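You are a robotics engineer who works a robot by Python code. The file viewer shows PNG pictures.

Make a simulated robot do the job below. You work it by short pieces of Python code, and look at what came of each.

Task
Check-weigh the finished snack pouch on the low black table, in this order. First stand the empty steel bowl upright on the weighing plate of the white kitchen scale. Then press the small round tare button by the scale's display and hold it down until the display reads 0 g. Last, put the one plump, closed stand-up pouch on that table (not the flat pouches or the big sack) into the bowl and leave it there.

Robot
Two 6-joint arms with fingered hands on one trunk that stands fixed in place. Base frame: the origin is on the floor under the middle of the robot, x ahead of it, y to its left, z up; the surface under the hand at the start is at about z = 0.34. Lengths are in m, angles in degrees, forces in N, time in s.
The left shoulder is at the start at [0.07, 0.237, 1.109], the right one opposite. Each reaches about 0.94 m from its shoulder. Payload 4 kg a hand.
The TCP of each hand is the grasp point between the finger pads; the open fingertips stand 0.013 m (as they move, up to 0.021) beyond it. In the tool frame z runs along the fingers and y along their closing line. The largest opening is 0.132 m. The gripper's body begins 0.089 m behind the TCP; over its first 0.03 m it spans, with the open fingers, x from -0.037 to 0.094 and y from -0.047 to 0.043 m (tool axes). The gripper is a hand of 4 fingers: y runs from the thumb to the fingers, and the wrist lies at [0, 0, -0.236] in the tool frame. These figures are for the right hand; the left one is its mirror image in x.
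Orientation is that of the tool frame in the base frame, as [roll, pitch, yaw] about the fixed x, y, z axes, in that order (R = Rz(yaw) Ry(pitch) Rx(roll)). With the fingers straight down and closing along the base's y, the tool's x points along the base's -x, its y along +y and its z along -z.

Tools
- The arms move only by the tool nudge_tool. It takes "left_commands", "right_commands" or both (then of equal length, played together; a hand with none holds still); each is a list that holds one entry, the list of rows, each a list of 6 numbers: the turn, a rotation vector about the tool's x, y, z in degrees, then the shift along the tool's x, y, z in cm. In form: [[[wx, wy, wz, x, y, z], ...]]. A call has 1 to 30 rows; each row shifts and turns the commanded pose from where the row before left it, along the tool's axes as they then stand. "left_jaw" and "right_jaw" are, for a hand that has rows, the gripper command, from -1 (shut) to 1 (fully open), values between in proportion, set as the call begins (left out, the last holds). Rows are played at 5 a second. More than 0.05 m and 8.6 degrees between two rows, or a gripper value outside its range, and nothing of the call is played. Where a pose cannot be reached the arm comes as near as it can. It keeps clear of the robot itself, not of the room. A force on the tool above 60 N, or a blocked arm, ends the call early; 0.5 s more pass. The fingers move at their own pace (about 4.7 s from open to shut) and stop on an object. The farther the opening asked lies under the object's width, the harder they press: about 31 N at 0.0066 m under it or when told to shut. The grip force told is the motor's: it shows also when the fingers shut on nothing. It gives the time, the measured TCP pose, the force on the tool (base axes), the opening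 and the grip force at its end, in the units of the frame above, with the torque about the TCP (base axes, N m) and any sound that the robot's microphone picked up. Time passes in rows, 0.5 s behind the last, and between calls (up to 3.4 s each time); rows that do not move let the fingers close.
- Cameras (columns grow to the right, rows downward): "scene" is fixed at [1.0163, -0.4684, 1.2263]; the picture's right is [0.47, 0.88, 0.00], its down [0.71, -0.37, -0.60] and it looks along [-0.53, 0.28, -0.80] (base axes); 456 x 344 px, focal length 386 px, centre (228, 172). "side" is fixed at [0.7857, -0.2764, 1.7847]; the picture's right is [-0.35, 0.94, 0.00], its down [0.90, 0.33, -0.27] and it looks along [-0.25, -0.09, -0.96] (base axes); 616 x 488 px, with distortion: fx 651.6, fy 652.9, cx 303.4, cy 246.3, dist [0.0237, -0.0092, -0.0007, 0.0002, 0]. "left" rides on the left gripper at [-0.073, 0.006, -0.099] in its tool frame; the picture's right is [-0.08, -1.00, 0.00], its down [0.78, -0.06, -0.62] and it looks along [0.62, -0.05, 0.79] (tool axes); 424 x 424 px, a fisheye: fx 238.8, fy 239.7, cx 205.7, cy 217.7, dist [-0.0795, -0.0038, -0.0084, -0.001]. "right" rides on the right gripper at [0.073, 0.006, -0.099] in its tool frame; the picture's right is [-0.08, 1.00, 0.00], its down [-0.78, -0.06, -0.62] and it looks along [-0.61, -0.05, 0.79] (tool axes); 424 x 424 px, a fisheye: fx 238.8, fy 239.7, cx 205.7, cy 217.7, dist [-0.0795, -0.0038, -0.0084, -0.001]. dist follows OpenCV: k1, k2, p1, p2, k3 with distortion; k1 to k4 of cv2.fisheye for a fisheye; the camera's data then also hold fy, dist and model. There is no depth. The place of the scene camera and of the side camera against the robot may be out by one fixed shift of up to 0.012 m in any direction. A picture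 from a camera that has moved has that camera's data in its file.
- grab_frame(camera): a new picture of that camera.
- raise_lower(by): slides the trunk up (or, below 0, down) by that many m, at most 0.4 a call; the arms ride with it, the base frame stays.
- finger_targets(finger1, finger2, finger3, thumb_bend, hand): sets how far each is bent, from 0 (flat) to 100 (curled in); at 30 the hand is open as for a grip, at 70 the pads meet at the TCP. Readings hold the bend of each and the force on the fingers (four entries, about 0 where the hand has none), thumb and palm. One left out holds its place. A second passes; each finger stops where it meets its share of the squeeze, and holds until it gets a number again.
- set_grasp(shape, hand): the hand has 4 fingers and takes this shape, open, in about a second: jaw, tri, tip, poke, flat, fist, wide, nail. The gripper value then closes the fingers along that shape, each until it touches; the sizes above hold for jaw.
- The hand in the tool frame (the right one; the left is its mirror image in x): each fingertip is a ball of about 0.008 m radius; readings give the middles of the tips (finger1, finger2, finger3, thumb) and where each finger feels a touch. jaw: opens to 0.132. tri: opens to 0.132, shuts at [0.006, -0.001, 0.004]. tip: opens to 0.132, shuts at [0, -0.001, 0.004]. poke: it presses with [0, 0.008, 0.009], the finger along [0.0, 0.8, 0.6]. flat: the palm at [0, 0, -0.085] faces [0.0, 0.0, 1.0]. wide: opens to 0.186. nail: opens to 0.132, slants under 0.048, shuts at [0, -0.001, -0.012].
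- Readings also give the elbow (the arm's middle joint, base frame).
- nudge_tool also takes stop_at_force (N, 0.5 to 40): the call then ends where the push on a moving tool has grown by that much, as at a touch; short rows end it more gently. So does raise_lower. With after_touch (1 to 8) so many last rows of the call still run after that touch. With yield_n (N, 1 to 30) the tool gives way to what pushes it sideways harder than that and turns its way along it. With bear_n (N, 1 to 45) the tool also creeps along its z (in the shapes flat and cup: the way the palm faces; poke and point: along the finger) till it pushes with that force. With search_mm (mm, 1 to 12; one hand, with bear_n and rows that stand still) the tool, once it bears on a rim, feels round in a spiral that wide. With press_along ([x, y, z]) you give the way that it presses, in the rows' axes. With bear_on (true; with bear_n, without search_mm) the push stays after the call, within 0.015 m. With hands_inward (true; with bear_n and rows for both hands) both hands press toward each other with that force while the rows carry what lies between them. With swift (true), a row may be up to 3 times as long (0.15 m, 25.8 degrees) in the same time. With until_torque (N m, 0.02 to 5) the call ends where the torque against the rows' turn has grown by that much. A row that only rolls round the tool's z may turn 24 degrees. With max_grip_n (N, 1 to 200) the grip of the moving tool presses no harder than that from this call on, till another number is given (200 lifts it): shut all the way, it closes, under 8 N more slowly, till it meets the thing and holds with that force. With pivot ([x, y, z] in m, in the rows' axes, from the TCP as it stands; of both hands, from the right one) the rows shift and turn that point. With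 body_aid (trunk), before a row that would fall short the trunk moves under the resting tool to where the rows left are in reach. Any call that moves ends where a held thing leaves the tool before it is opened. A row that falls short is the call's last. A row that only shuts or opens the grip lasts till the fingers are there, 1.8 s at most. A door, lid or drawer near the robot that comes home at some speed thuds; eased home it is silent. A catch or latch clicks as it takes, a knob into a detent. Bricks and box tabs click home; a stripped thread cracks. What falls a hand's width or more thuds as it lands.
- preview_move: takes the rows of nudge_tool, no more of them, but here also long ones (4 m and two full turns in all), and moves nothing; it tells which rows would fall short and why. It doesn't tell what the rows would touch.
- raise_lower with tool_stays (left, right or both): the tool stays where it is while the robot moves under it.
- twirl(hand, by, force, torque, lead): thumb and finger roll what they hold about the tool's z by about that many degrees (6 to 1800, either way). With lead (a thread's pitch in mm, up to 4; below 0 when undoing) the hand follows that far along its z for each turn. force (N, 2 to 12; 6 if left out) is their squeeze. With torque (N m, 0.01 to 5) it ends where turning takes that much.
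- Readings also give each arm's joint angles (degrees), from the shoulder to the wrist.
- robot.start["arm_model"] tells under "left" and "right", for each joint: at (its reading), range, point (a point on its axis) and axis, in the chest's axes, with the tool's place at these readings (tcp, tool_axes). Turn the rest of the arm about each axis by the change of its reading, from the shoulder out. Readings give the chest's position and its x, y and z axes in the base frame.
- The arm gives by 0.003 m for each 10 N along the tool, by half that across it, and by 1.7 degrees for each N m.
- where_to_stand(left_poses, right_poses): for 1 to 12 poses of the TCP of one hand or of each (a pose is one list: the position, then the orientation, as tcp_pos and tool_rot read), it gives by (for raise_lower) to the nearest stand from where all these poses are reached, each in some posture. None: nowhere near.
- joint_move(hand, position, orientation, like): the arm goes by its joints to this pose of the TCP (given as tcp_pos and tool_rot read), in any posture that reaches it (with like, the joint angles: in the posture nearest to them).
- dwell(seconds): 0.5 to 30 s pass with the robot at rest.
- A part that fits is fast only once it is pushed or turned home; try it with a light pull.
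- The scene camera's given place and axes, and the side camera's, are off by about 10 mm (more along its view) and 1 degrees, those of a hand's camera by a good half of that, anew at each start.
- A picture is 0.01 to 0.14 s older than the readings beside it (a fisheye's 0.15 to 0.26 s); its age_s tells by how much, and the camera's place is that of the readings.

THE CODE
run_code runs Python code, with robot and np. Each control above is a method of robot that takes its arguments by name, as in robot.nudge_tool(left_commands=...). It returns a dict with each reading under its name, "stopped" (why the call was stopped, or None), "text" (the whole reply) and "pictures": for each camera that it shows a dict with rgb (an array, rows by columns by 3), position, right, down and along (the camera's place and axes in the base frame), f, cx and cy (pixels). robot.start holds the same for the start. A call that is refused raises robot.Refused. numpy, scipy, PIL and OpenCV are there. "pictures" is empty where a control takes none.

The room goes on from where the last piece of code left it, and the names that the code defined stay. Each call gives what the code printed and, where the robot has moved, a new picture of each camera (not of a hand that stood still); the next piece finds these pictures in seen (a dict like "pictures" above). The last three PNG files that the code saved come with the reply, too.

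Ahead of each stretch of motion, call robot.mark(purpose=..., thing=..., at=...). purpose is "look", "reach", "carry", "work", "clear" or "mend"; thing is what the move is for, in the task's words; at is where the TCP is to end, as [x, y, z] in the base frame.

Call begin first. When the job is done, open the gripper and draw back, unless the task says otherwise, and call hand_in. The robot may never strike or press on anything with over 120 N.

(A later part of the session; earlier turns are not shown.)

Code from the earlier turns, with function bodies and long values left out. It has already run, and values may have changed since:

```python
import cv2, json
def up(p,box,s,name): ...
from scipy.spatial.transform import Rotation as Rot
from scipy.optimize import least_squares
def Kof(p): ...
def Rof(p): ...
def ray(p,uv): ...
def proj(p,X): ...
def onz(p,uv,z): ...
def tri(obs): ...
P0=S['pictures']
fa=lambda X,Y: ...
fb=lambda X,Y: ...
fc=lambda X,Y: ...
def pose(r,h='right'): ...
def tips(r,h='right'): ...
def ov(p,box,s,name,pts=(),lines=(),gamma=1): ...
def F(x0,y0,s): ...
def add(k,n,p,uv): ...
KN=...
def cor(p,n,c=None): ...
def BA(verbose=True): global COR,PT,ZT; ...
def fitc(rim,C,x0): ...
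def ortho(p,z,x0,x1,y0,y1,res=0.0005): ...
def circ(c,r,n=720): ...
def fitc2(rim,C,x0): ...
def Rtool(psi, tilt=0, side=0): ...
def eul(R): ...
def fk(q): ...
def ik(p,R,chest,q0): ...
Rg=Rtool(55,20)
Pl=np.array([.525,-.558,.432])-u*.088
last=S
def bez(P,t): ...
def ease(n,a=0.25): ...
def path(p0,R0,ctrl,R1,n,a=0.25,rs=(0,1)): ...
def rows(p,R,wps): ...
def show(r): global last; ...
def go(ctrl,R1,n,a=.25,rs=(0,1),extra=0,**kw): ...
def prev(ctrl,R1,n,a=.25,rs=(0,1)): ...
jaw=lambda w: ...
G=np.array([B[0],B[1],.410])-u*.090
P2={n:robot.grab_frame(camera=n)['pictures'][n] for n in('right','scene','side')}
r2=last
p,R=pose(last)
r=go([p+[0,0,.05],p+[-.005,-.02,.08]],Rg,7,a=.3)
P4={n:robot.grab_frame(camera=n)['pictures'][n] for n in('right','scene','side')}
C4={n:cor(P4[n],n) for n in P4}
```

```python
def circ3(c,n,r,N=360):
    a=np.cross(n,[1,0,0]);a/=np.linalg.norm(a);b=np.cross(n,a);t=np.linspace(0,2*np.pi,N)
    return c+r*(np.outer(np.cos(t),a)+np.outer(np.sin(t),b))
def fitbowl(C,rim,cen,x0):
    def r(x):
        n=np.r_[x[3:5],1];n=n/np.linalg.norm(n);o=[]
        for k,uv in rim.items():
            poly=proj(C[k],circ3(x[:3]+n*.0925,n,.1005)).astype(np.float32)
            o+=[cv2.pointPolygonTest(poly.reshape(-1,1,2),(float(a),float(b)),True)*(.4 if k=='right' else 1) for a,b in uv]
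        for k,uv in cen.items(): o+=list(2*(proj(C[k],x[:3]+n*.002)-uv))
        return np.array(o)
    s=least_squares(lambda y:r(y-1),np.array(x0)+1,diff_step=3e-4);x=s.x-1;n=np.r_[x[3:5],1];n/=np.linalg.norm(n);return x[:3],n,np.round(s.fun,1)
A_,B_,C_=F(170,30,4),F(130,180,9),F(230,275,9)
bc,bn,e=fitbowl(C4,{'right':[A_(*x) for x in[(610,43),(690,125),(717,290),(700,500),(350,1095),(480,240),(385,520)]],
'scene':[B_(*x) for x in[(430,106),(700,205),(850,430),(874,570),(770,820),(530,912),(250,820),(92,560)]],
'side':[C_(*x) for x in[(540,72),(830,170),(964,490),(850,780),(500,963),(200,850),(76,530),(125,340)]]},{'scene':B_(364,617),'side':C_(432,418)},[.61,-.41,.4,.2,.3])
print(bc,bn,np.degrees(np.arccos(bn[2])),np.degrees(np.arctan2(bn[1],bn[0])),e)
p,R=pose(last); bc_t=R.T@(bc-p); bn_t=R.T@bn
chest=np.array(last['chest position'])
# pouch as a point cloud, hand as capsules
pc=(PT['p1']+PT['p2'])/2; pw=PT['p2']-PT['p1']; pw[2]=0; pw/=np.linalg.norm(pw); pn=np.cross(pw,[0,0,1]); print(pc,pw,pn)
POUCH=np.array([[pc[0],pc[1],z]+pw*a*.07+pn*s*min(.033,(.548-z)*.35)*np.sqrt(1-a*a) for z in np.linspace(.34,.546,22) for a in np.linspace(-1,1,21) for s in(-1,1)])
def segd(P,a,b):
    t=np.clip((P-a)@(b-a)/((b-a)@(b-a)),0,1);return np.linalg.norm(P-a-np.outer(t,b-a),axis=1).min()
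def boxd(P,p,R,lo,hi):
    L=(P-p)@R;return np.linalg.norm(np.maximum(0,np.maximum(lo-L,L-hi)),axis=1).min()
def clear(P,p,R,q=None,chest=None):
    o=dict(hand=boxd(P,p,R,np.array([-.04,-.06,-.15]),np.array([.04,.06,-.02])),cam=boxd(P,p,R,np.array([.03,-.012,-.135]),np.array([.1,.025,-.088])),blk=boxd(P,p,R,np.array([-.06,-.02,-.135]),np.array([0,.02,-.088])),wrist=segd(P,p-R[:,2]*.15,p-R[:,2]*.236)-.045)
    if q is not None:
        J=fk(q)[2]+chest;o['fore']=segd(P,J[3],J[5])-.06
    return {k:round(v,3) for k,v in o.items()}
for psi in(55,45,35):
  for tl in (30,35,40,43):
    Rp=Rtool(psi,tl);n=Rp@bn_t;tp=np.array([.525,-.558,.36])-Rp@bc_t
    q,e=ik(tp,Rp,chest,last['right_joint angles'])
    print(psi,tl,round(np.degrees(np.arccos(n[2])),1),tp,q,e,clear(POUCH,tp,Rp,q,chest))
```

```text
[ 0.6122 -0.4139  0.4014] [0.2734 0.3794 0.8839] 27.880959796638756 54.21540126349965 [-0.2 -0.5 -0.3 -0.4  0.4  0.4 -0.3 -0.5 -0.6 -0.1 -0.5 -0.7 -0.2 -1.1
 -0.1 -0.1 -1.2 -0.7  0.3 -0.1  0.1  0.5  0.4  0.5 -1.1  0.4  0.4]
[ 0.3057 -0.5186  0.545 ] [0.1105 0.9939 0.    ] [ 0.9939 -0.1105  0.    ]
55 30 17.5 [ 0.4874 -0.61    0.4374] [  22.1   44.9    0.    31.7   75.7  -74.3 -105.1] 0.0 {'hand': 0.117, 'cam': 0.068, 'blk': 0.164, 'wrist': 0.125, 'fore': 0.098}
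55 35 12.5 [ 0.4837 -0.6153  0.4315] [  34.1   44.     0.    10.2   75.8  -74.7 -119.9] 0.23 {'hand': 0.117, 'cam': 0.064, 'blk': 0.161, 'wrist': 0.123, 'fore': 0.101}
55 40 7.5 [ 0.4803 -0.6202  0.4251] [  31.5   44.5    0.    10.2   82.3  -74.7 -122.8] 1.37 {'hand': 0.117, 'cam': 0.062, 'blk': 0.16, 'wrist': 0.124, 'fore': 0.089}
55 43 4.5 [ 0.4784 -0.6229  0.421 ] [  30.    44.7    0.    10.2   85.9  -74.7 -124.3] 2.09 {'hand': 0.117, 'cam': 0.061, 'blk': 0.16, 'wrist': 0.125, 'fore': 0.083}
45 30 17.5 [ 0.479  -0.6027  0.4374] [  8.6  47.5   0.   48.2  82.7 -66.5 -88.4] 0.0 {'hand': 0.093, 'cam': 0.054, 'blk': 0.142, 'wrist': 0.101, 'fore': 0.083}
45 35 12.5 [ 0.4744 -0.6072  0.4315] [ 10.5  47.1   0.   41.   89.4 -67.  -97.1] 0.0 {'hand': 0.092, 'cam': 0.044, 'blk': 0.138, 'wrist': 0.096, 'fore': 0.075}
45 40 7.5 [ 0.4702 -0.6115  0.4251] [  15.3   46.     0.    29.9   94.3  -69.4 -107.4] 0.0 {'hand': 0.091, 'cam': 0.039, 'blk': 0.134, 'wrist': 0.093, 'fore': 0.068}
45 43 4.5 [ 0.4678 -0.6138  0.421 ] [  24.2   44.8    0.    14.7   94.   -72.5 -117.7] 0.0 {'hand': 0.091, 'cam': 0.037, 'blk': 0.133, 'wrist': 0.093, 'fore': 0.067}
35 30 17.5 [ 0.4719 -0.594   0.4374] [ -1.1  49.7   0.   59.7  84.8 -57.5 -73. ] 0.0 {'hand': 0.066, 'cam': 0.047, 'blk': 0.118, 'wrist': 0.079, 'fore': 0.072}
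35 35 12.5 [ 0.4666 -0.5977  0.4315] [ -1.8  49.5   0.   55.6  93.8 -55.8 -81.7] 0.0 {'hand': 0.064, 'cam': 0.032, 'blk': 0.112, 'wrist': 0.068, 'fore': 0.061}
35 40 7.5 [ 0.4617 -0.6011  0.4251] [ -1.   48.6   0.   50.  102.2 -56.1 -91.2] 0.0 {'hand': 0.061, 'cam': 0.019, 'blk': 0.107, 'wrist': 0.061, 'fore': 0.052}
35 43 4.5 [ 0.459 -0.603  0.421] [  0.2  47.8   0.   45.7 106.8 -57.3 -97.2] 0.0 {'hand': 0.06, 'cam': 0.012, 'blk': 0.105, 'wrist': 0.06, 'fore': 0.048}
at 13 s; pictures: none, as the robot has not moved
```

```python
prof=[(0,.045),(.01,.057),(.02,.066),(.03,.074),(.04,.081),(.05,.086),(.06,.09),(.07,.093),(.09,.101)]
def bowlpts(p,R): 
    c=p+R@bc_t;n=R@bn_t;return np.concatenate([circ3(c+n*h,n,r,48) for h,r in prof])
Rp=Rtool(43,42); u2=np.array([np.cos(np.radians(43)),np.sin(np.radians(43)),0])
BT=np.array([.524,-.557,.36])
tp=BT-Rp@bc_t; print(tp)
p,R=pose(last)
ab=tp+[0,0,.03]
ctrl=[p+[-.01,-.06,.025],ab+[.005,.01,.07],ab]
q=last['right_joint angles']
for a,b in path(p,R,ctrl,Rp,12,rs=(0,.8)):
    W=bowlpts(a,b);q,e=ik(a,b,chest,q)
    print(a,round(W[:,2].min(),3),'tray',round(boxd(W,np.zeros(3),np.eye(3),np.array([.32,-.415,.34]),np.array([.538,-.27,.408])),3),q,e,clear(POUCH,a,b,q,chest))
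print(ik(tp-[0,0,.008],Rp,chest,q))
rw=rows(p,R,path(p,R,ctrl,Rp,12,rs=(0,.8))+[(tp-[0,0,.008],Rp)])
print(robot.preview_move(right_commands=[rw])['text'])
```

```text
[ 0.4657 -0.61    0.4224]
[ 0.5825 -0.4573  0.4906] 0.383 tray 0.027 [ 20.4  33.1   0.   66.2  49.5 -82.5 -68.6] 0.0 {'hand': 0.178, 'cam': 0.165, 'blk': 0.239, 'wrist': 0.212, 'fore': 0.124}
[ 0.5791 -0.4685  0.4948] 0.389 tray 0.029 [ 19.5  35.1   0.   66.2  52.9 -81.3 -68.9] 0.0 {'hand': 0.175, 'cam': 0.161, 'blk': 0.235, 'wrist': 0.208, 'fore': 0.127}
[ 0.5706 -0.4867  0.5003] 0.399 tray 0.03 [ 17.3  38.5   0.   66.3  58.9 -78.9 -69.5] 0.0 {'hand': 0.166, 'cam': 0.152, 'blk': 0.226, 'wrist': 0.199, 'fore': 0.13}
[ 0.5575 -0.5074  0.5047] 0.409 tray 0.032 [ 14.1  42.4   0.   66.4  66.6 -75.7 -70.7] 0.0 {'hand': 0.154, 'cam': 0.139, 'blk': 0.213, 'wrist': 0.184, 'fore': 0.133}
[ 0.5425 -0.5273  0.507 ] 0.417 tray 0.036 [ 10.4  46.2   0.   65.9  74.6 -72.1 -72.8] 0.0 {'hand': 0.141, 'cam': 0.125, 'blk': 0.198, 'wrist': 0.167, 'fore': 0.132}
[ 0.5264 -0.5463  0.5068] 0.423 tray 0.043 [  6.7  49.5   0.   64.8  82.8 -68.6 -75.9] 0.0 {'hand': 0.123, 'cam': 0.108, 'blk': 0.179, 'wrist': 0.147, 'fore': 0.128}
[ 0.5096 -0.5644  0.5038] 0.426 tray 0.052 [  3.2  52.    0.   62.7  91.2 -65.6 -80.3] 0.0 {'hand': 0.105, 'cam': 0.09, 'blk': 0.16, 'wrist': 0.127, 'fore': 0.12}
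[ 0.4929 -0.5816  0.4968] 0.426 tray 0.061 [  0.6  53.4   0.   59.2  99.1 -63.7 -85.9] 0.0 {'hand': 0.093, 'cam': 0.07, 'blk': 0.144, 'wrist': 0.109, 'fore': 0.112}
[ 0.4778 -0.5967  0.4842] 0.418 tray 0.066 [  0.2  53.2   0.   54.  104.2 -63.8 -92. ] 0.0 {'hand': 0.089, 'cam': 0.049, 'blk': 0.133, 'wrist': 0.095, 'fore': 0.103}
[ 0.4688 -0.6061  0.4682] 0.401 tray 0.064 [  2.2  51.8   0.   48.7 104.  -65.2 -96.3] 0.0 {'hand': 0.085, 'cam': 0.036, 'blk': 0.13, 'wrist': 0.089, 'fore': 0.094}
[ 0.4661 -0.6094  0.4565] 0.39 tray 0.061 [  4.4  50.4   0.   44.7 103.  -66.1 -99.1] 0.0 {'hand': 0.085, 'cam': 0.032, 'blk': 0.13, 'wrist': 0.087, 'fore': 0.086}
[ 0.4657 -0.61    0.4524] 0.386 tray 0.059 [   5.3   49.9    0.    43.2  102.5  -66.4 -100. ] 0.0 {'hand': 0.085, 'cam': 0.032, 'blk': 0.13, 'wrist': 0.087, 'fore': 0.083}
(array([  15.9,   45.1,    0. ,   26. ,   97.3,  -68.6, -110.5]), 0.0)
every row is in reach
right fingertips at the last pose, as now bent (base frame): [[0.458, -0.586, 0.419], [0.472, -0.605, 0.416], [0.49, -0.62, 0.419], [0.462, -0.614, 0.409]]
at 13 s; pictures: scene, side
```

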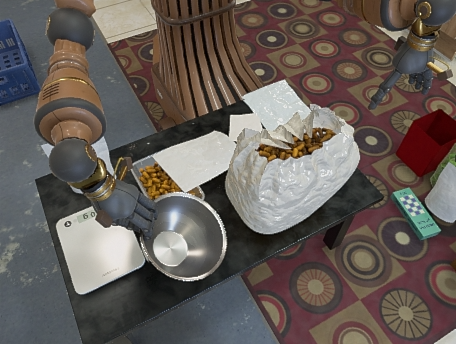

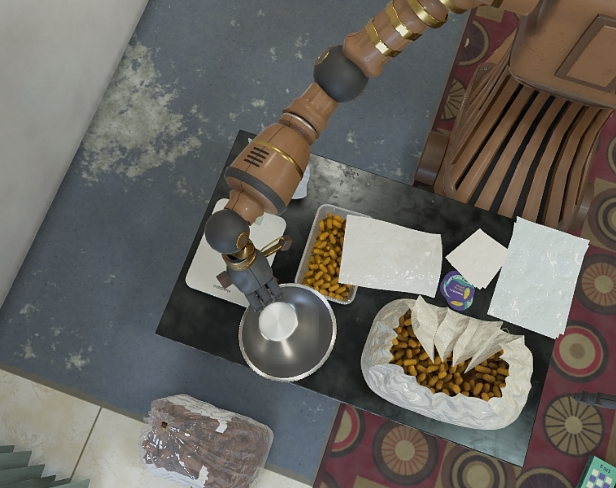

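```python
robot.mark(purpose='carry',thing='empty steel bowl',at=[float(x) for x in tp-[0,0,.006]])
r=go(ctrl,Rp,14,a=.3,rs=(0,.8))
P5={n:robot.grab_frame(camera=n)['pictures'][n] for n in('right','scene','side')}; r5=last
C5={n:cor(P5[n],n) for n in P5}
p,R=pose(last);c=p+R@bc_t;n=R@bn_t;print(c,n)
L=[circ3(c+n*.0925,n,.1005),circ3(c+n*.002,n,.043)]
ov(C5['right'],None,2.2,'a.png',lines=L,pts=[PT['button']])
ov(C5['scene'],(20,150,170,310),6,'b.png',lines=L)
ov(C5['side'],(150,150,310,330),6,'c.png',lines=L)
```

```text
stopped: None
time: 16.0
right_tcp_pos: [0.4654, -0.611, 0.4521]
right_tool_rot: [138.1, -0.3, 133.0]
right_wrist_force: [0.9, -0.1, -1.7]
right_moment: [-0.1, 0.12, -0.01]
right_width: 0.0083
right_gripper_force: 30.4
right_shape: jaw
right_bend: [69.0, 71.0, 70.0, 68.0]
right_finger forces: [11.4, 7.5, 10.7, 0.0, 28.7, 0.0]
right_fingertips: [[0.0226, 0.01, 0.0046], [-0.0005, 0.0052, 0.0038], [-0.0227, 0.0096, 0.0034], [0.0006, -0.009, 0.0015]]
right_touch: [[0.0243, 0.0055, 0.0009], [-0.0002, 0.0011, 0.0014], [-0.0253, 0.0048, 0.0004], [-0.0005, -0.0048, 0.0036]]
right_joint angles: [6.8, 49.3, 0.0, 41.3, 101.5, -67.0, -100.8]
right_elbow: [0.128, -0.5091, 0.7792]
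right joints allow a turn about the tool's z of: [270.0, -70.0]
trunk travel left (down, up): [-0.491, 0.449]
chest position: [0.0017, -0.0003, 1.0138]
[ 0.5234 -0.5578  0.3896] [0.0785 0.0584 0.9952]
at 16 s; pictures: scene, right, side, a.png, b.png, c.png
```

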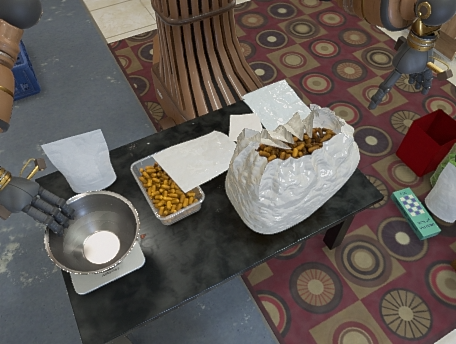

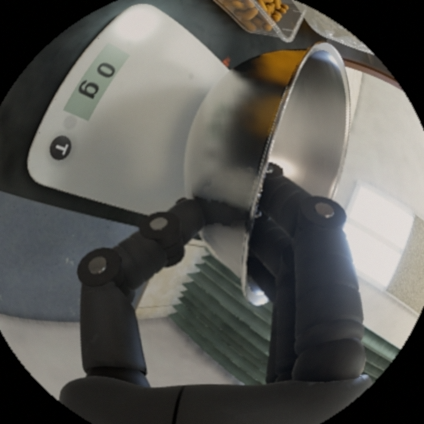

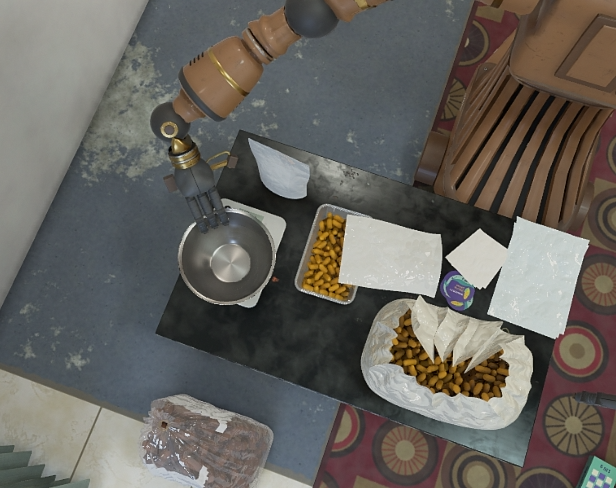

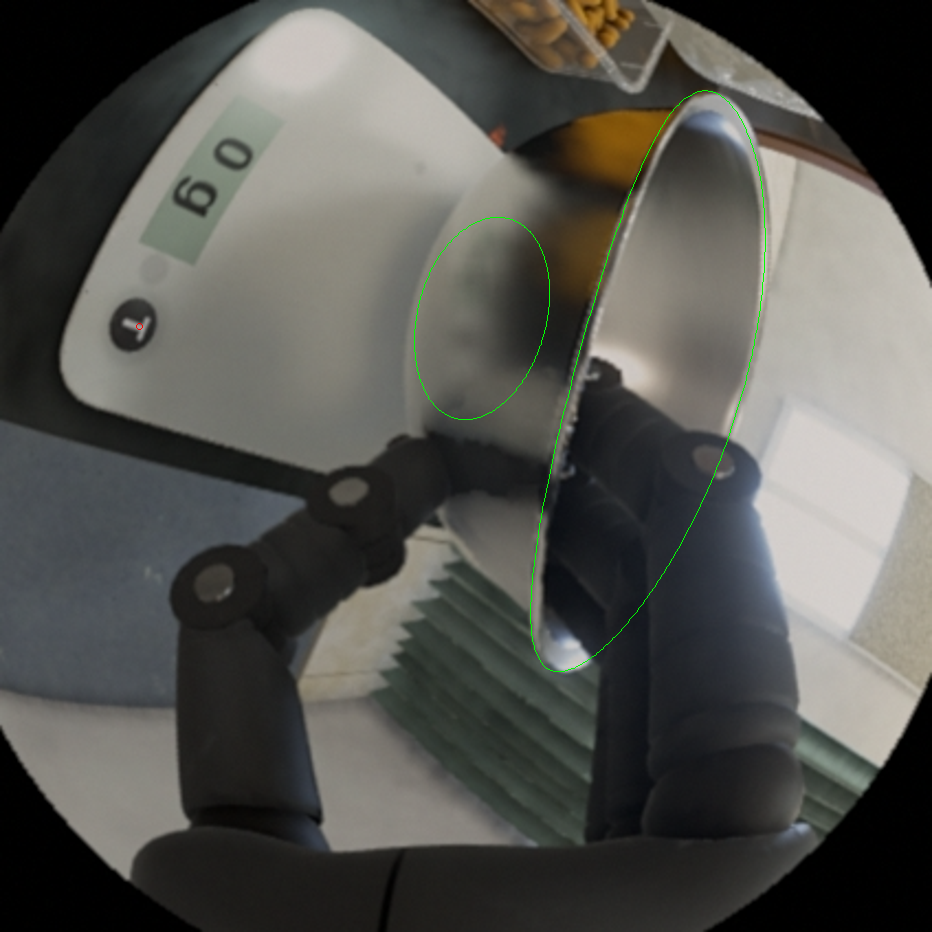

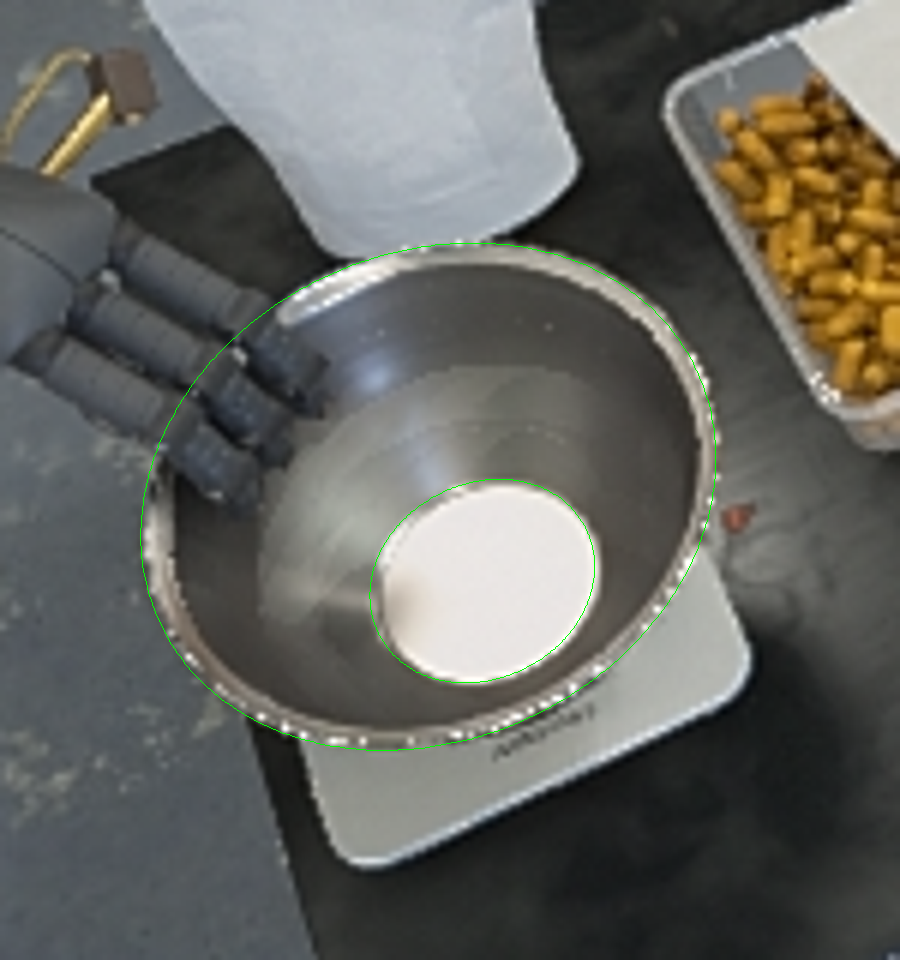

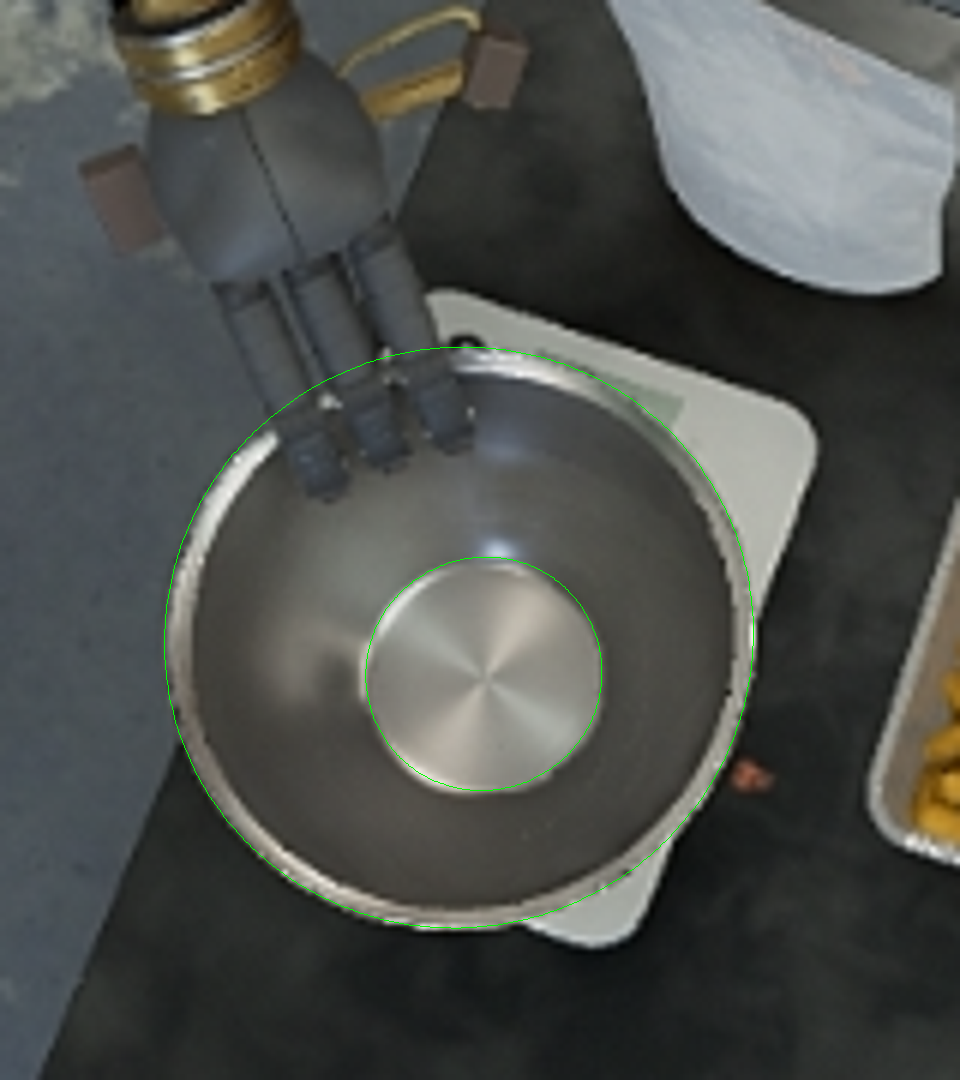

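```python
p,R=pose(last)
r=go([np.array([p[0]+.003,p[1]+.002,.416])],Rtool(43,43),8,a=.3,extra=2,stop_at_force=4)
```

```text
stopped: None
time: 18.9
right_tcp_pos: [0.4682, -0.6084, 0.4168]
right_tool_rot: [137.0, 0.3, 133.0]
right_wrist_force: [0.1, -1.0, -0.7]
right_mean force: [-0.07, -0.44, -1.33]
right_moment: [-0.12, 0.1, 0.0]
right_width: 0.0071
right_gripper_force: 31.0
right_shape: jaw
right_bend: [70.0, 71.0, 71.0, 68.0]
right_finger forces: [12.0, 6.5, 10.5, 0.0, 27.6, 0.0]
right_fingertips: [[0.0233, 0.0092, 0.0042], [0.0005, 0.0051, 0.0037], [-0.0228, 0.0077, 0.004], [-0.0003, -0.0096, 0.0018]]
right_touch: [[0.024, 0.0037, 0.0006], [0.0001, 0.0003, 0.0006], [-0.0256, 0.0027, 0.0023], [-0.0007, -0.0037, 0.0028]]
right_joint angles: [19.2, 44.3, 0.0, 21.2, 96.9, -69.2, -113.8]
right_elbow: [0.1804, -0.4894, 0.7757]
right joints allow a turn about the tool's z of: [280.0, -60.0]
trunk travel left (down, up): [-0.491, 0.449]
chest position: [0.0018, -0.0002, 1.0138]
at 19 s; pictures: scene, right, side
```

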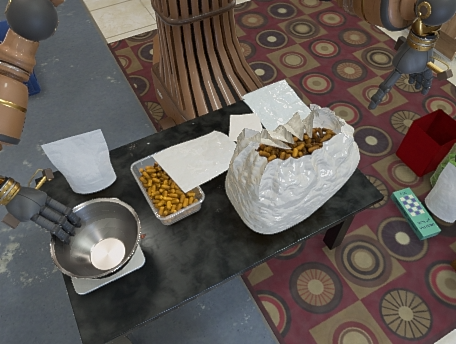

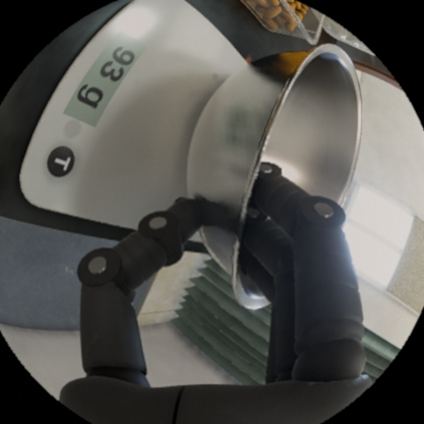

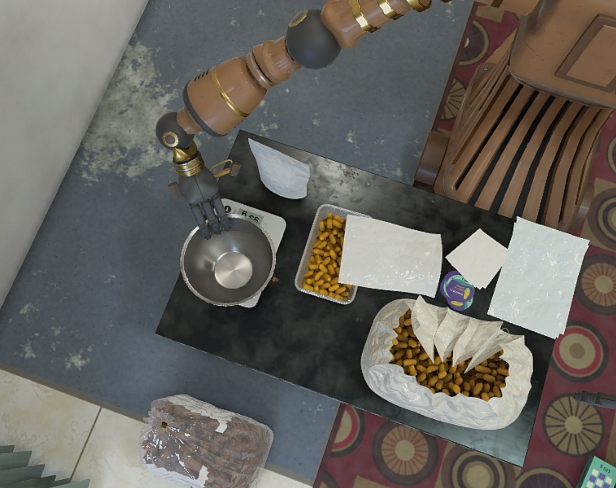

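```python
P6={n:robot.grab_frame(camera=n)['pictures'][n] for n in('right','scene','side')}; r6=last
C6={n:cor(P6[n],n) for n in P6}
c=onz(C6['side'],(233,269.5),.361); print(c); n=np.array([0,0,1.]); c[2]=.359
L=[circ3(c+n*.0925,n,.1005),circ3(c+n*.002,n,.043)]
ov(C6['right'],None,2.4,'a.png',lines=L,pts=[PT['button']])
ov(C6['scene'],(20,170,170,310),6,'b.png',lines=L)
ov(C6['side'],(160,180,310,330),6,'c.png',lines=L)
```

```text
[ 0.5321 -0.5514  0.361 ]
at 19 s; pictures: a.png, b.png, c.png
```

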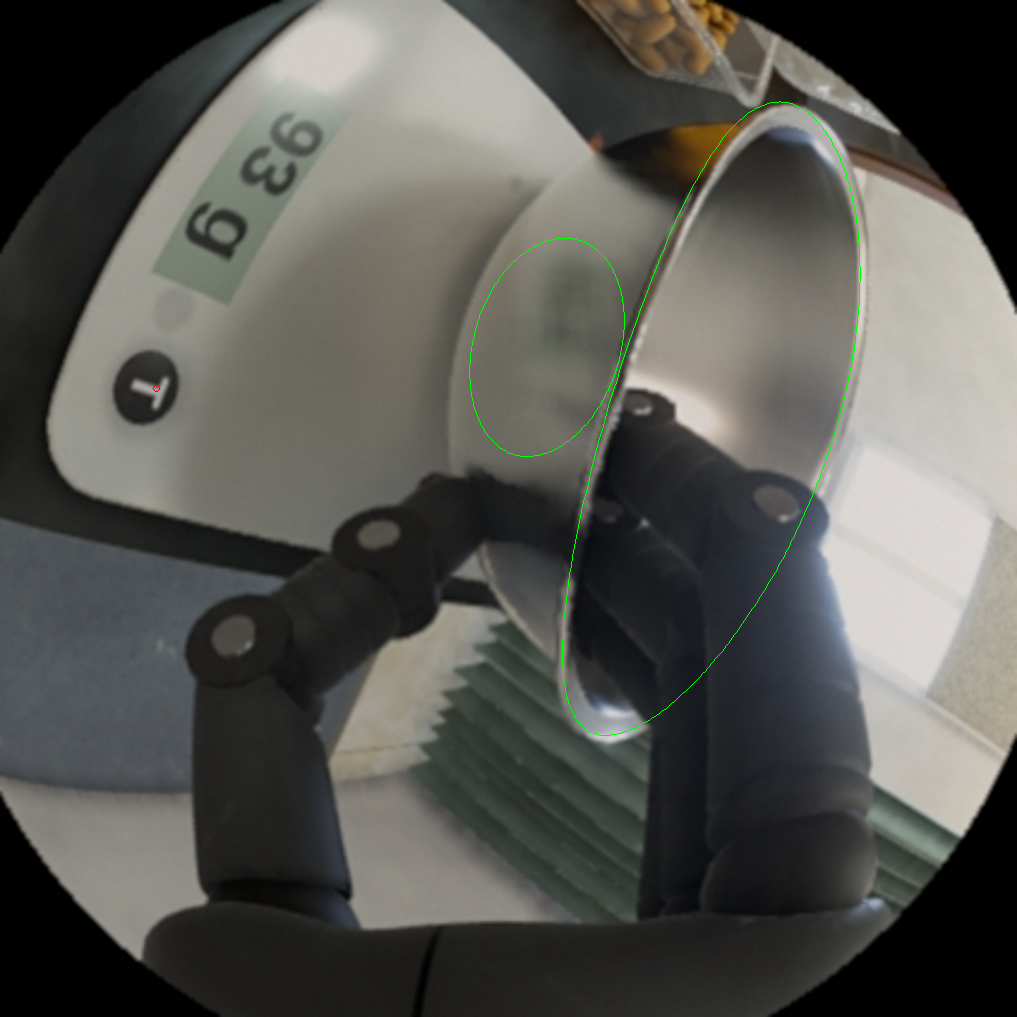

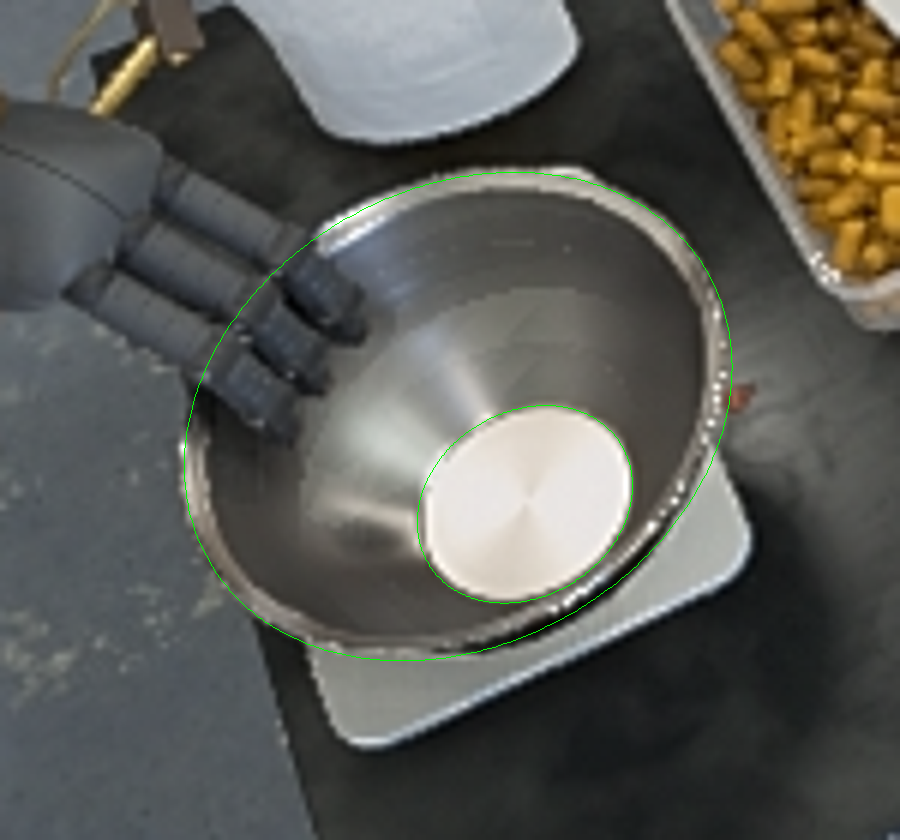

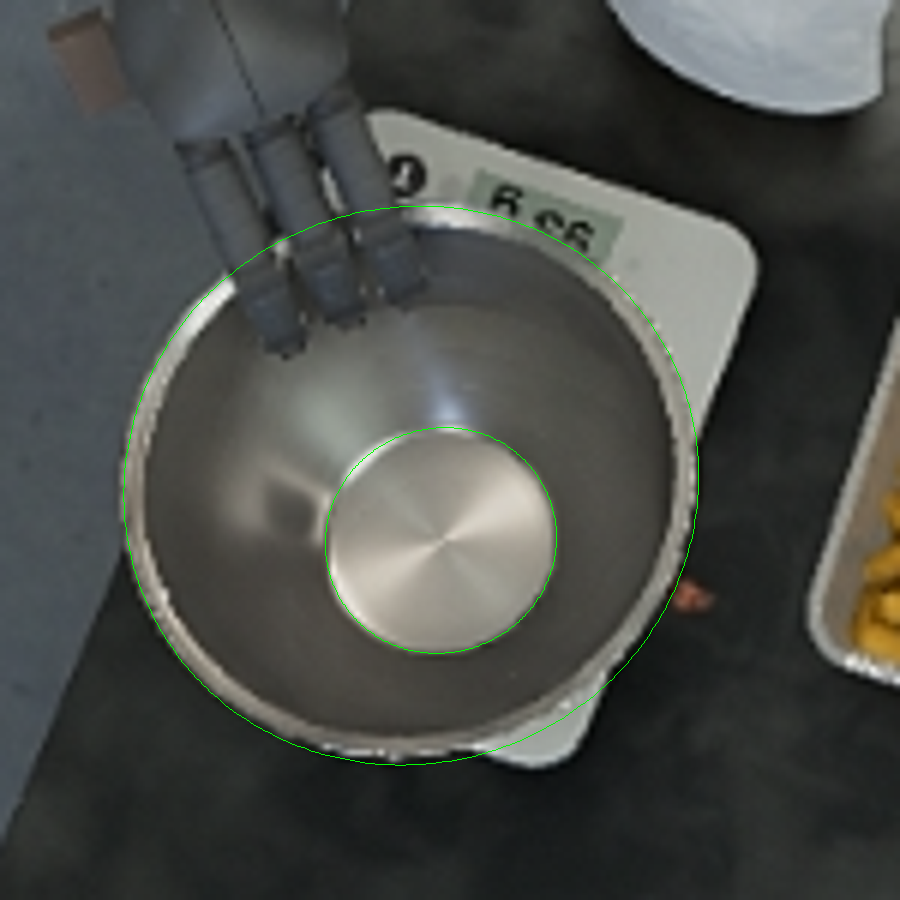

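```python
f5=F(0,0,2.2);f6=F(0,0,2.4);f2=F(0,0,2.6)
add('button','right',P5['right'],f5(133,324));add('button','right',P6['right'],f6(146,387))
add('red','right',P2['right'],f2(296,281));add('tc_far','right',P2['right'],f2(343,780));add('logo','right',P2['right'],f2(250,583));add('bowlc','right',P2['right'],f2(672,325))
for k,a,b,c5,c6 in [('d1',(384,429),(266,510),(193,266),(229,304)),('d2',(399,392),(256,477),(138,242),(151,272)),('d3',(496,426),(355,437),(238,97),(287,73)),('d4',(482,463),(366,470),(284,118),(353,98))]:
    add(k,'side',P0['side'],fa(*a));add(k,'scene',P0['scene'],fb(*b));add(k,'right',P5['right'],f5(*c5));add(k,'right',P6['right'],f6(*c6))
T2=tips(r2);fq=F(80,160,8)
KN+=[('scene',P2['scene'],T2[3],fq(422,568)),('scene',P2['scene'],T2[2],fq(611,630)),('right',P2['right'],T2[0],f2(694,437)),('right',P2['right'],T2[3],f2(383,548))]
BA()
p,R=pose(last)
Rq=Rtool(52,33); Q=np.array([.418,-.655,.48])
ctrl=[p+(-u2*.3+[0,0,1])*.055,Q+u2*.03+[0,0,.02],Q]
BC=np.array([.531,-.552,.359]); RIM=np.r_[circ3(BC+[0,0,.0925],np.array([0,0,1.]),.1005),circ3(BC+[0,0,.0925],np.array([0,0,1.]),.091)]
q=last['right_joint angles']
tt=np.array([[.023,.039,.005],[0,.039,.005],[-.023,.039,.005],[0,-.041,.004]])
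for a,b in path(p,R,ctrl,Rq,9,rs=(0.1,1)):
    q,e=ik(a,b,chest,q)
    print(a,[round(np.linalg.norm(RIM-x,axis=1).min()-.008,3) for x in a+tt@b.T],q,e,clear(POUCH,a,b,q,chest))
```

```text
cost 41.65106828745869 ZT 0.3383695082122592
scene [ 0.0029  0.003  -0.0097] [-0.3932 -0.3187  0.6538]
side [-0.0024  0.0076  0.0088] [ 0.0188 -0.3898  0.6459]
right [-0.0009  0.0001 -0.0026] [-0.2841  0.5903 -0.3928]
left [ 0.0023  0.0013 -0.0016] [ 0.8061 -0.1571  0.4465]
tc_near [ 0.2008 -0.6667  0.3385] [[0.0, 0.4], [0.1, 0.1], [-0.4, -0.3]]
tc_far [ 0.7178 -0.6653  0.337 ] [[0.1, -0.3], [0.4, 0.2], [0.0, 0.5]]
red [ 0.5166 -0.4585  0.3388] [[0.2, -0.0], [0.1, 0.0], [0.6, -0.6], [-0.1, 0.3]]
p1 [ 0.298  -0.5876  0.5451] [[0.1, 0.5], [-0.1, -0.1], [-0.2, -0.1]]
p2 [ 0.3132 -0.4496  0.5441] [[-0.2, -0.0], [0.1, -0.1], [0.1, -0.0]]
f1 [ 0.3395 -0.3515  0.4111] [[0.2, -0.8], [0.3, 0.6], [-0.1, 0.1]]
f2 [ 0.4901 -0.3204  0.405 ] [[-0.5, -0.3], [0.3, 0.0], [0.3, -0.0]]
button [ 0.403  -0.617   0.3584] [[0.0, -0.3], [-0.0, 0.1], [-0.2, 0.6], [0.2, -0.4]]
bowlc [ 0.64   -0.3592  0.3403] [[0.1, -0.0], [0.1, -0.0], [-0.1, 0.1]]
white [ 0.2301 -0.333   0.3388] [[-0.3, 0.3], [0.2, 0.1], [0.0, -0.4]]
logo [ 0.5798 -0.5597  0.3573] [[0.1, 0.2], [0.1, -0.0], [-0.1, -0.1], [-0.1, 0.1]]
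tc_farL [0.7175 0.1657 0.3381] [[-0.1, 0.8], [0.0, -0.0], [-0.7, -2.1]]
st1 [0.4333 0.0107 0.3404] [[-0.2, 0.3], [-0.2, 0.4]]
st2 [0.1925 0.0134 0.3468] [[-0.0, -0.2], [0.0, -0.2], [0.1, 0.0]]
st3 [0.1939 0.1786 0.3499] [[-0.1, -1.3], [-0.2, -0.4], [0.0, 0.4]]
sq1 [ 0.2487 -0.0585  0.3446] [[0.0, 0.0], [0.3, 0.1], [-0.1, -0.2], [0.7, 0.1]]
sq2 [ 0.3407 -0.1131  0.3431] [[0.1, -0.0], [-0.1, 0.0]]
f3 [ 0.2988 -0.1406  0.3622] [[-0.2, 0.1], [0.1, -0.1], [-0.0, -0.1]]
d1 [ 0.4146 -0.5916  0.3583] [[-0.3, 0.0], [-0.4, 0.1], [0.0, 0.1], [0.0, -0.2]]
d2 [ 0.3908 -0.5918  0.358 ] [[-0.3, -0.0], [-0.6, 0.5], [-0.3, 0.3], [0.2, -0.7]]
d3 [ 0.3907 -0.5315  0.3568] [[0.1, -0.0], [-0.0, 0.1], [-1.3, -0.5], [0.5, 0.4]]
d4 [ 0.4131 -0.53    0.3583] [[0.7, -0.4], [0.4, -1.3], [0.1, -0.2], [-0.0, 3.3]]
[[-0.1, -0.5], [-0.5, -0.3], [-0.6, 0.1], [0.3, 0.5], [0.2, 0.2], [0.3, 0.1], [0.5, 0.6], [0.7, 0.2], [-0.1, 0.1], [0.4, 0.4], [2.0, 0.7], [-0.5, 0.1], [-0.3, 0.0], [-1.3, -1.3], [-3.9, 0.1]]
[ 0.4674 -0.6091  0.4203] [0.025, 0.03, 0.026, 0.055] [  14.4   45.6    0.    28.2   99.2  -68.5 -110. ] 0.0 {'hand': 0.084, 'cam': 0.03, 'blk': 0.127, 'wrist': 0.085, 'fore': 0.059}
[ 0.4649 -0.6114  0.4306] [0.021, 0.026, 0.023, 0.046] [  11.1   47.1    0.    33.3  100.4  -68.2 -107. ] 0.0 {'hand': 0.085, 'cam': 0.031, 'blk': 0.128, 'wrist': 0.086, 'fore': 0.068}
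[ 0.4606 -0.6154  0.4458] [0.02, 0.025, 0.023, 0.034] [   7.8   49.3    0.    39.3  100.3  -68.3 -103.4] 0.0 {'hand': 0.087, 'cam': 0.033, 'blk': 0.132, 'wrist': 0.089, 'fore': 0.083}
[ 0.4554 -0.6203  0.4605] [0.026, 0.029, 0.029, 0.029] [   5.2   51.6    0.    43.7  100.2  -68.8 -100.8] 0.0 {'hand': 0.089, 'cam': 0.035, 'blk': 0.135, 'wrist': 0.094, 'fore': 0.1}
[ 0.4486 -0.6266  0.4739] [0.035, 0.036, 0.036, 0.033] [  3.2  53.8   0.   46.8 100.3 -69.5 -99.2] 0.0 {'hand': 0.09, 'cam': 0.037, 'blk': 0.137, 'wrist': 0.101, 'fore': 0.116}
[ 0.4393 -0.6352  0.484 ] [0.044, 0.043, 0.044, 0.046] [  1.7  55.8   0.   48.4 100.4 -70.5 -98.8] 0.0 {'hand': 0.092, 'cam': 0.038, 'blk': 0.138, 'wrist': 0.108, 'fore': 0.131}
[ 0.4276 -0.646   0.4859] [0.046, 0.045, 0.044, 0.063] [   1.6   56.8    0.    47.4   99.7  -71.9 -100.3] 0.0 {'hand': 0.093, 'cam': 0.041, 'blk': 0.138, 'wrist': 0.113, 'fore': 0.14}
[ 0.4203 -0.6529  0.4819] [0.044, 0.042, 0.041, 0.073] [   2.6   56.6    0.    45.4   98.1  -73.1 -102.1] 0.0 {'hand': 0.092, 'cam': 0.042, 'blk': 0.138, 'wrist': 0.115, 'fore': 0.142}
[ 0.418 -0.655  0.48 ] [0.044, 0.041, 0.04, 0.076] [   3.1   56.4    0.    44.6   97.5  -73.4 -102.8] 0.0 {'hand': 0.092, 'cam': 0.042, 'blk': 0.137, 'wrist': 0.115, 'fore': 0.141}
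at 19 s; pictures: none, as the robot has not moved
```

```python
robot.mark(purpose='clear',thing='empty steel bowl',at=[float(x) for x in Q])
show(robot.nudge_tool(right_commands=[[[0.]*6]],right_jaw=jaw(.05)))
if last['right_width']>.035:
    r=go(ctrl,Rq,7,rs=(.1,1))
    if r['stopped'] is None:
        robot.mark(purpose='reach',thing='tare button',at=[float(x) for x in PT['button']+[0,0,.02]])
        show(robot.set_grasp(shape='poke',hand='right'))
```

```text
stopped: None
time: 20.3
right_tcp_pos: [0.4703, -0.6082, 0.419]
right_tool_rot: [136.8, 0.3, 133.0]
right_wrist_force: [0.7, 0.4, 0.6]
right_mean force: [0.17, 0.01, -0.22]
right_moment: [-0.02, -0.02, 0.02]
right_width: 0.0487
right_gripper_force: 0.0
right_shape: jaw
right_bend: [55.0, 55.0, 55.0, 55.0]
right_finger forces: [0.0, 0.0, 0.0, 0.1, 0.0, 0.1]
right_fingertips: [[0.0225, 0.0325, 0.0057], [-0.0004, 0.0333, 0.0061], [-0.0224, 0.0316, 0.0047], [0.0002, -0.0347, 0.0044]]
right_joint angles: [19.2, 44.3, 0.0, 21.1, 97.1, -69.4, -113.9]
right_elbow: [0.1804, -0.4894, 0.7757]
right joints allow a turn about the tool's z of: [280.0, -60.0]
trunk travel left (down, up): [-0.491, 0.449]
chest position: [0.0016, -0.0001, 1.0138]
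stopped: None
time: 22.2
right_tcp_pos: [0.4172, -0.6551, 0.4773]
right_tool_rot: [147.0, 0.0, 142.0]
right_wrist_force: [-0.7, -0.1, 0.2]
right_moment: [-0.01, -0.01, 0.01]
right_width: 0.0492
right_gripper_force: 0.1
right_shape: jaw
right_bend: [55.0, 55.0, 55.0, 55.0]
right_finger forces: [0.0, 0.0, 0.0, 0.1, 0.0, 0.0]
right_fingertips: [[0.0225, 0.0325, 0.0057], [-0.0004, 0.0333, 0.0061], [-0.022, 0.0328, 0.0041], [0.0002, -0.0347, 0.0044]]
right_joint angles: [5.2, 55.2, 0.0, 42.0, 95.8, -73.9, -104.3]
right_elbow: [0.1227, -0.5328, 0.8078]
right joints allow a turn about the tool's z of: [270.0, -60.0]
trunk travel left (down, up): [-0.491, 0.449]
chest position: [0.0013, -0.0001, 1.0138]
stopped: None
time: 23.8
right_tcp_pos: [0.4167, -0.6555, 0.4772]
right_tool_rot: [147.0, 0.0, 142.0]
right_wrist_force: [-0.2, -0.2, 0.0]
right_moment: [-0.04, -0.02, 0.02]
right_width: 0.0002
right_gripper_force: 0.0
right_shape: poke
right_bend: [81.0, 77.0, 80.0, 87.0]
right_finger forces: [0.0, 0.0, 0.0, 0.0, 0.0, 0.0]
right_fingertips: [[0.0235, 0.0094, -0.0318], [0.0001, 0.0129, -0.0268], [-0.0233, 0.0091, -0.0298], [0.0007, 0.001, 0.0035]]
right_joint angles: [5.1, 55.3, 0.0, 42.0, 95.9, -73.9, -104.4]
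right_elbow: [0.1223, -0.5307, 0.8081]
trunk travel left (down, up): [-0.491, 0.449]
chest position: [0.0016, -0.0001, 1.0138]
at 24 s; pictures: scene, right, side
```

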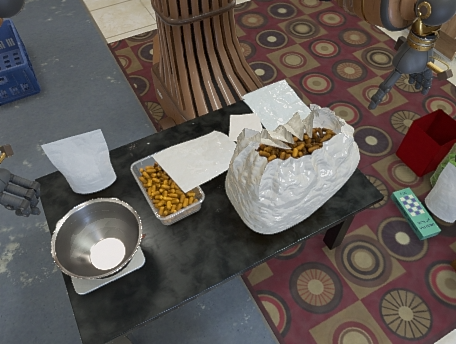

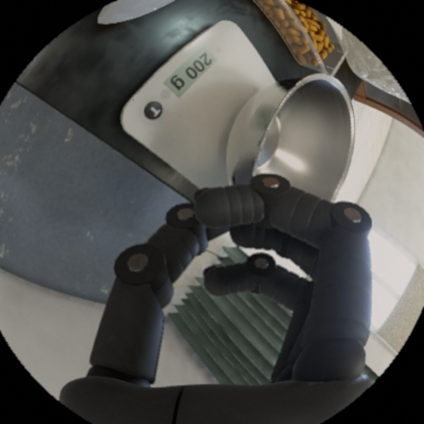

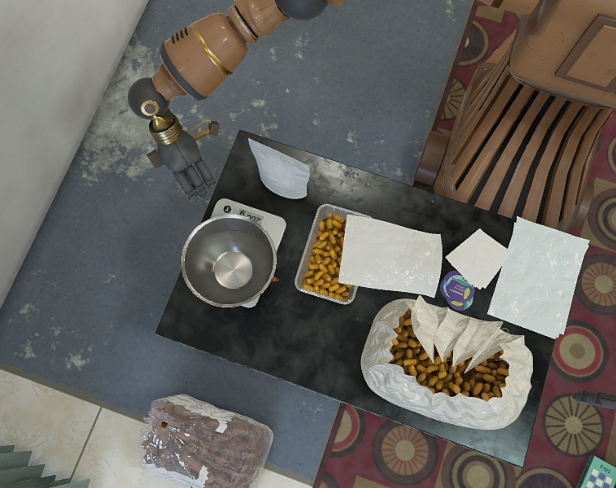

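```python
P7={n:robot.grab_frame(camera=n) for n in('right','scene','side')}; print(P7['right']['text'][:900]); P7={n:v['pictures'][n] for n,v in P7.items()}; r7=last
C7={n:cor(P7[n],n) for n in P7}
BC=np.array([.5315,-.551,.3575]);n=np.array([0,0,1.])
L=[circ3(BC+n*.0925,n,.1005),circ3(BC+n*.002,n,.043)]
def caps(a,b,r,N=5): return [np.r_[np.array(a)*(1-t)+np.array(b)*t,r] for t in np.linspace(0,1,N)]
H=[]
for x in(-.023,0,.023): H+=caps((x,.03,-.09),(x,.057,-.045),.012)+caps((x,.057,-.045),(x,.035,-.02),.011)+caps((x,.035,-.02),(x,.01,-.03),.01)
H+=caps((0,-.03,-.09),(0,-.035,-.04),.012)+caps((0,-.035,-.04),(0,-.019,-.012),.011)
for x in(-.025,0,.025):
    for y in(-.031,0,.029): H+=caps((x,y,-.10),(x,y,-.135),.016,3)
H+=caps((.04,.006,-.112),(.084,.006,-.108),.017)+caps((-.048,0,-.105),(-.048,0,-.135),.012,3)+caps((0,0,-.15),(0,0,-.19),.035)+[np.r_[0,0,-.236,.047]]
H=np.array(H)
BOWL=np.concatenate([circ3(BC+n*h,n,r,90) for h,r in prof+[(.093,.1),(.093,.092)]])
from scipy.spatial import cKDTree
kb,kp=cKDTree(BOWL),cKDTree(POUCH)
def cl2(p,R):
    W=p+H[:,:3]@R.T;return (kb.query(W)[0]-H[:,3]).min(),(kp.query(W)[0]-H[:,3]).min()
BU=PT['button'].copy(); tipc=np.array([.0003,.0013,.0038]); DC=np.array([.403,-.561,.358])
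_,Rn=pose(last);out=[]
for psi in range(-90,140,10):
  best=None
  for tl in range(-30,16,5):
    for sd in range(-35,36,5):
        R=Rtool(psi,tl,sd);el=np.degrees(np.arcsin(-(R@[0,.8,.6])[2]))
        if el<28: continue
        p=BU+[0,0,.006]-R@tipc;c=cl2(p,R)
        sc=min(min(c),.035)-abs(sd)*.0002+el*.0001
        if best is None or sc>best[0]: best=(sc,psi,tl,sd,el,c,p,R)
  sc,psi,tl,sd,el,c,p,R=best
  print(psi,tl,sd,round(el),np.round(c,3),round(np.degrees(Rot.from_matrix(Rn.T@R).magnitude())),*ik(p,R,chest,last['right_joint angles']))
p,R=pose(last)
ov(C7['right'],None,2.4,'a.png',lines=L,pts=np.r_[[BU],(p+H[:,:3]@R.T)[:55]])
ov(C7['side'],(160,180,310,330),6,'c.png',lines=L)
```

```text
taken
-90 -30 10 66 [0.034 0.057] 148 [ 26.4  43.3   0.   10.2  73.7 -73.8  27.2] 1.38
-80 -30 20 63 [0.04  0.054] 140 [ 24.   43.9   0.   10.2  81.4 -73.4  15.8] 1.59
-70 -30 25 61 [0.038 0.06 ] 132 [ 23.8  44.    0.   10.2  82.  -74.9   7.6] 2.46
-60 -30 30 58 [0.037 0.059] 124 [ 23.9  44.2   0.   10.2  82.  -76.7  -0.1] 3.53
-50 -30 35 56 [0.037 0.061] 118 [ 24.2  44.3   0.   10.2  81.3 -78.9  -7.2] 4.77
-40 -20 35 47 [0.035 0.056] 104 [ 25.4  43.9   0.   10.2  77.1 -77.4 -19.3] 3.67
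-30 -20 35 47 [0.031 0.061] 96 [ 27.7  43.4   0.   10.2  70.1 -79.4 -25.1] 4.54
-20 -20 35 47 [0.023 0.067] 89 [ 30.   42.7   0.   10.2  62.8 -81.2 -31.3] 5.26
-10 -25 35 52 [0.014 0.073] 87 [ 33.   41.3   0.   10.2  52.3 -84.2 -34.4] 6.65
0 -30 35 56 [0.004 0.077] 85 [ 35.8  39.3   0.   10.2  41.4 -86.7 -37.9] 7.76
10 -30 0 67 [-0.011  0.073] 74 [ 39.8  30.    0.   10.2   5.8 -77.2 -37.8] 1.25
20 -25 0 62 [-0.009  0.068] 66 [ 29.5  30.8   0.   27.3  10.5 -81.1 -44.5] 0.0
30 0 0 37 [-0.007  0.018] 39 [  4.4  41.6   0.   56.4  45.  -69.6 -53.1] 0.0
40 -25 5 62 [-0.009  0.045] 59 [ 24.9  30.4   0.   35.2   9.2 -82.4 -60. ] 0.0
50 -5 0 42 [-0.007  0.005] 38 [  5.9  39.8   0.   56.9  37.4 -72.4 -70.1] 0.0
60 -15 0 52 [-0.009  0.001] 49 [  7.   35.8   0.   59.4  22.5 -75.8 -74.1] 0.0
70 -20 0 57 [-0.009 -0.006] 56 [  5.1  34.1   0.   62.8  15.2 -75.3 -79.8] 0.0
80 5 -5 32 [0.    0.004] 39 [   1.3   44.     0.    56.3   55.4  -64.2 -107.2] 0.0
90 5 -15 31 [0.015 0.015] 45 [  -6.2   46.4    0.    60.4   66.   -53.1 -119.5] 0.0
100 5 -15 31 [0.022 0.021] 53 [  -3.8   46.2    0.    57.    68.4  -56.  -132.9] 0.0
110 5 -10 31 [0.021 0.021] 62 [   2.3   44.6    0.    52.6   62.   -63.8 -142.4] 0.0
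120 5 -10 31 [0.021 0.02 ] 70 [   4.7   44.1    0.    49.7   61.4  -66.1 -153.9] 0.0
130 5 -10 31 [0.02  0.022] 79 [   7.3   43.5    0.    46.8   60.1  -68.4 -165.1] 0.0
at 24 s; pictures: a.png, c.png
```

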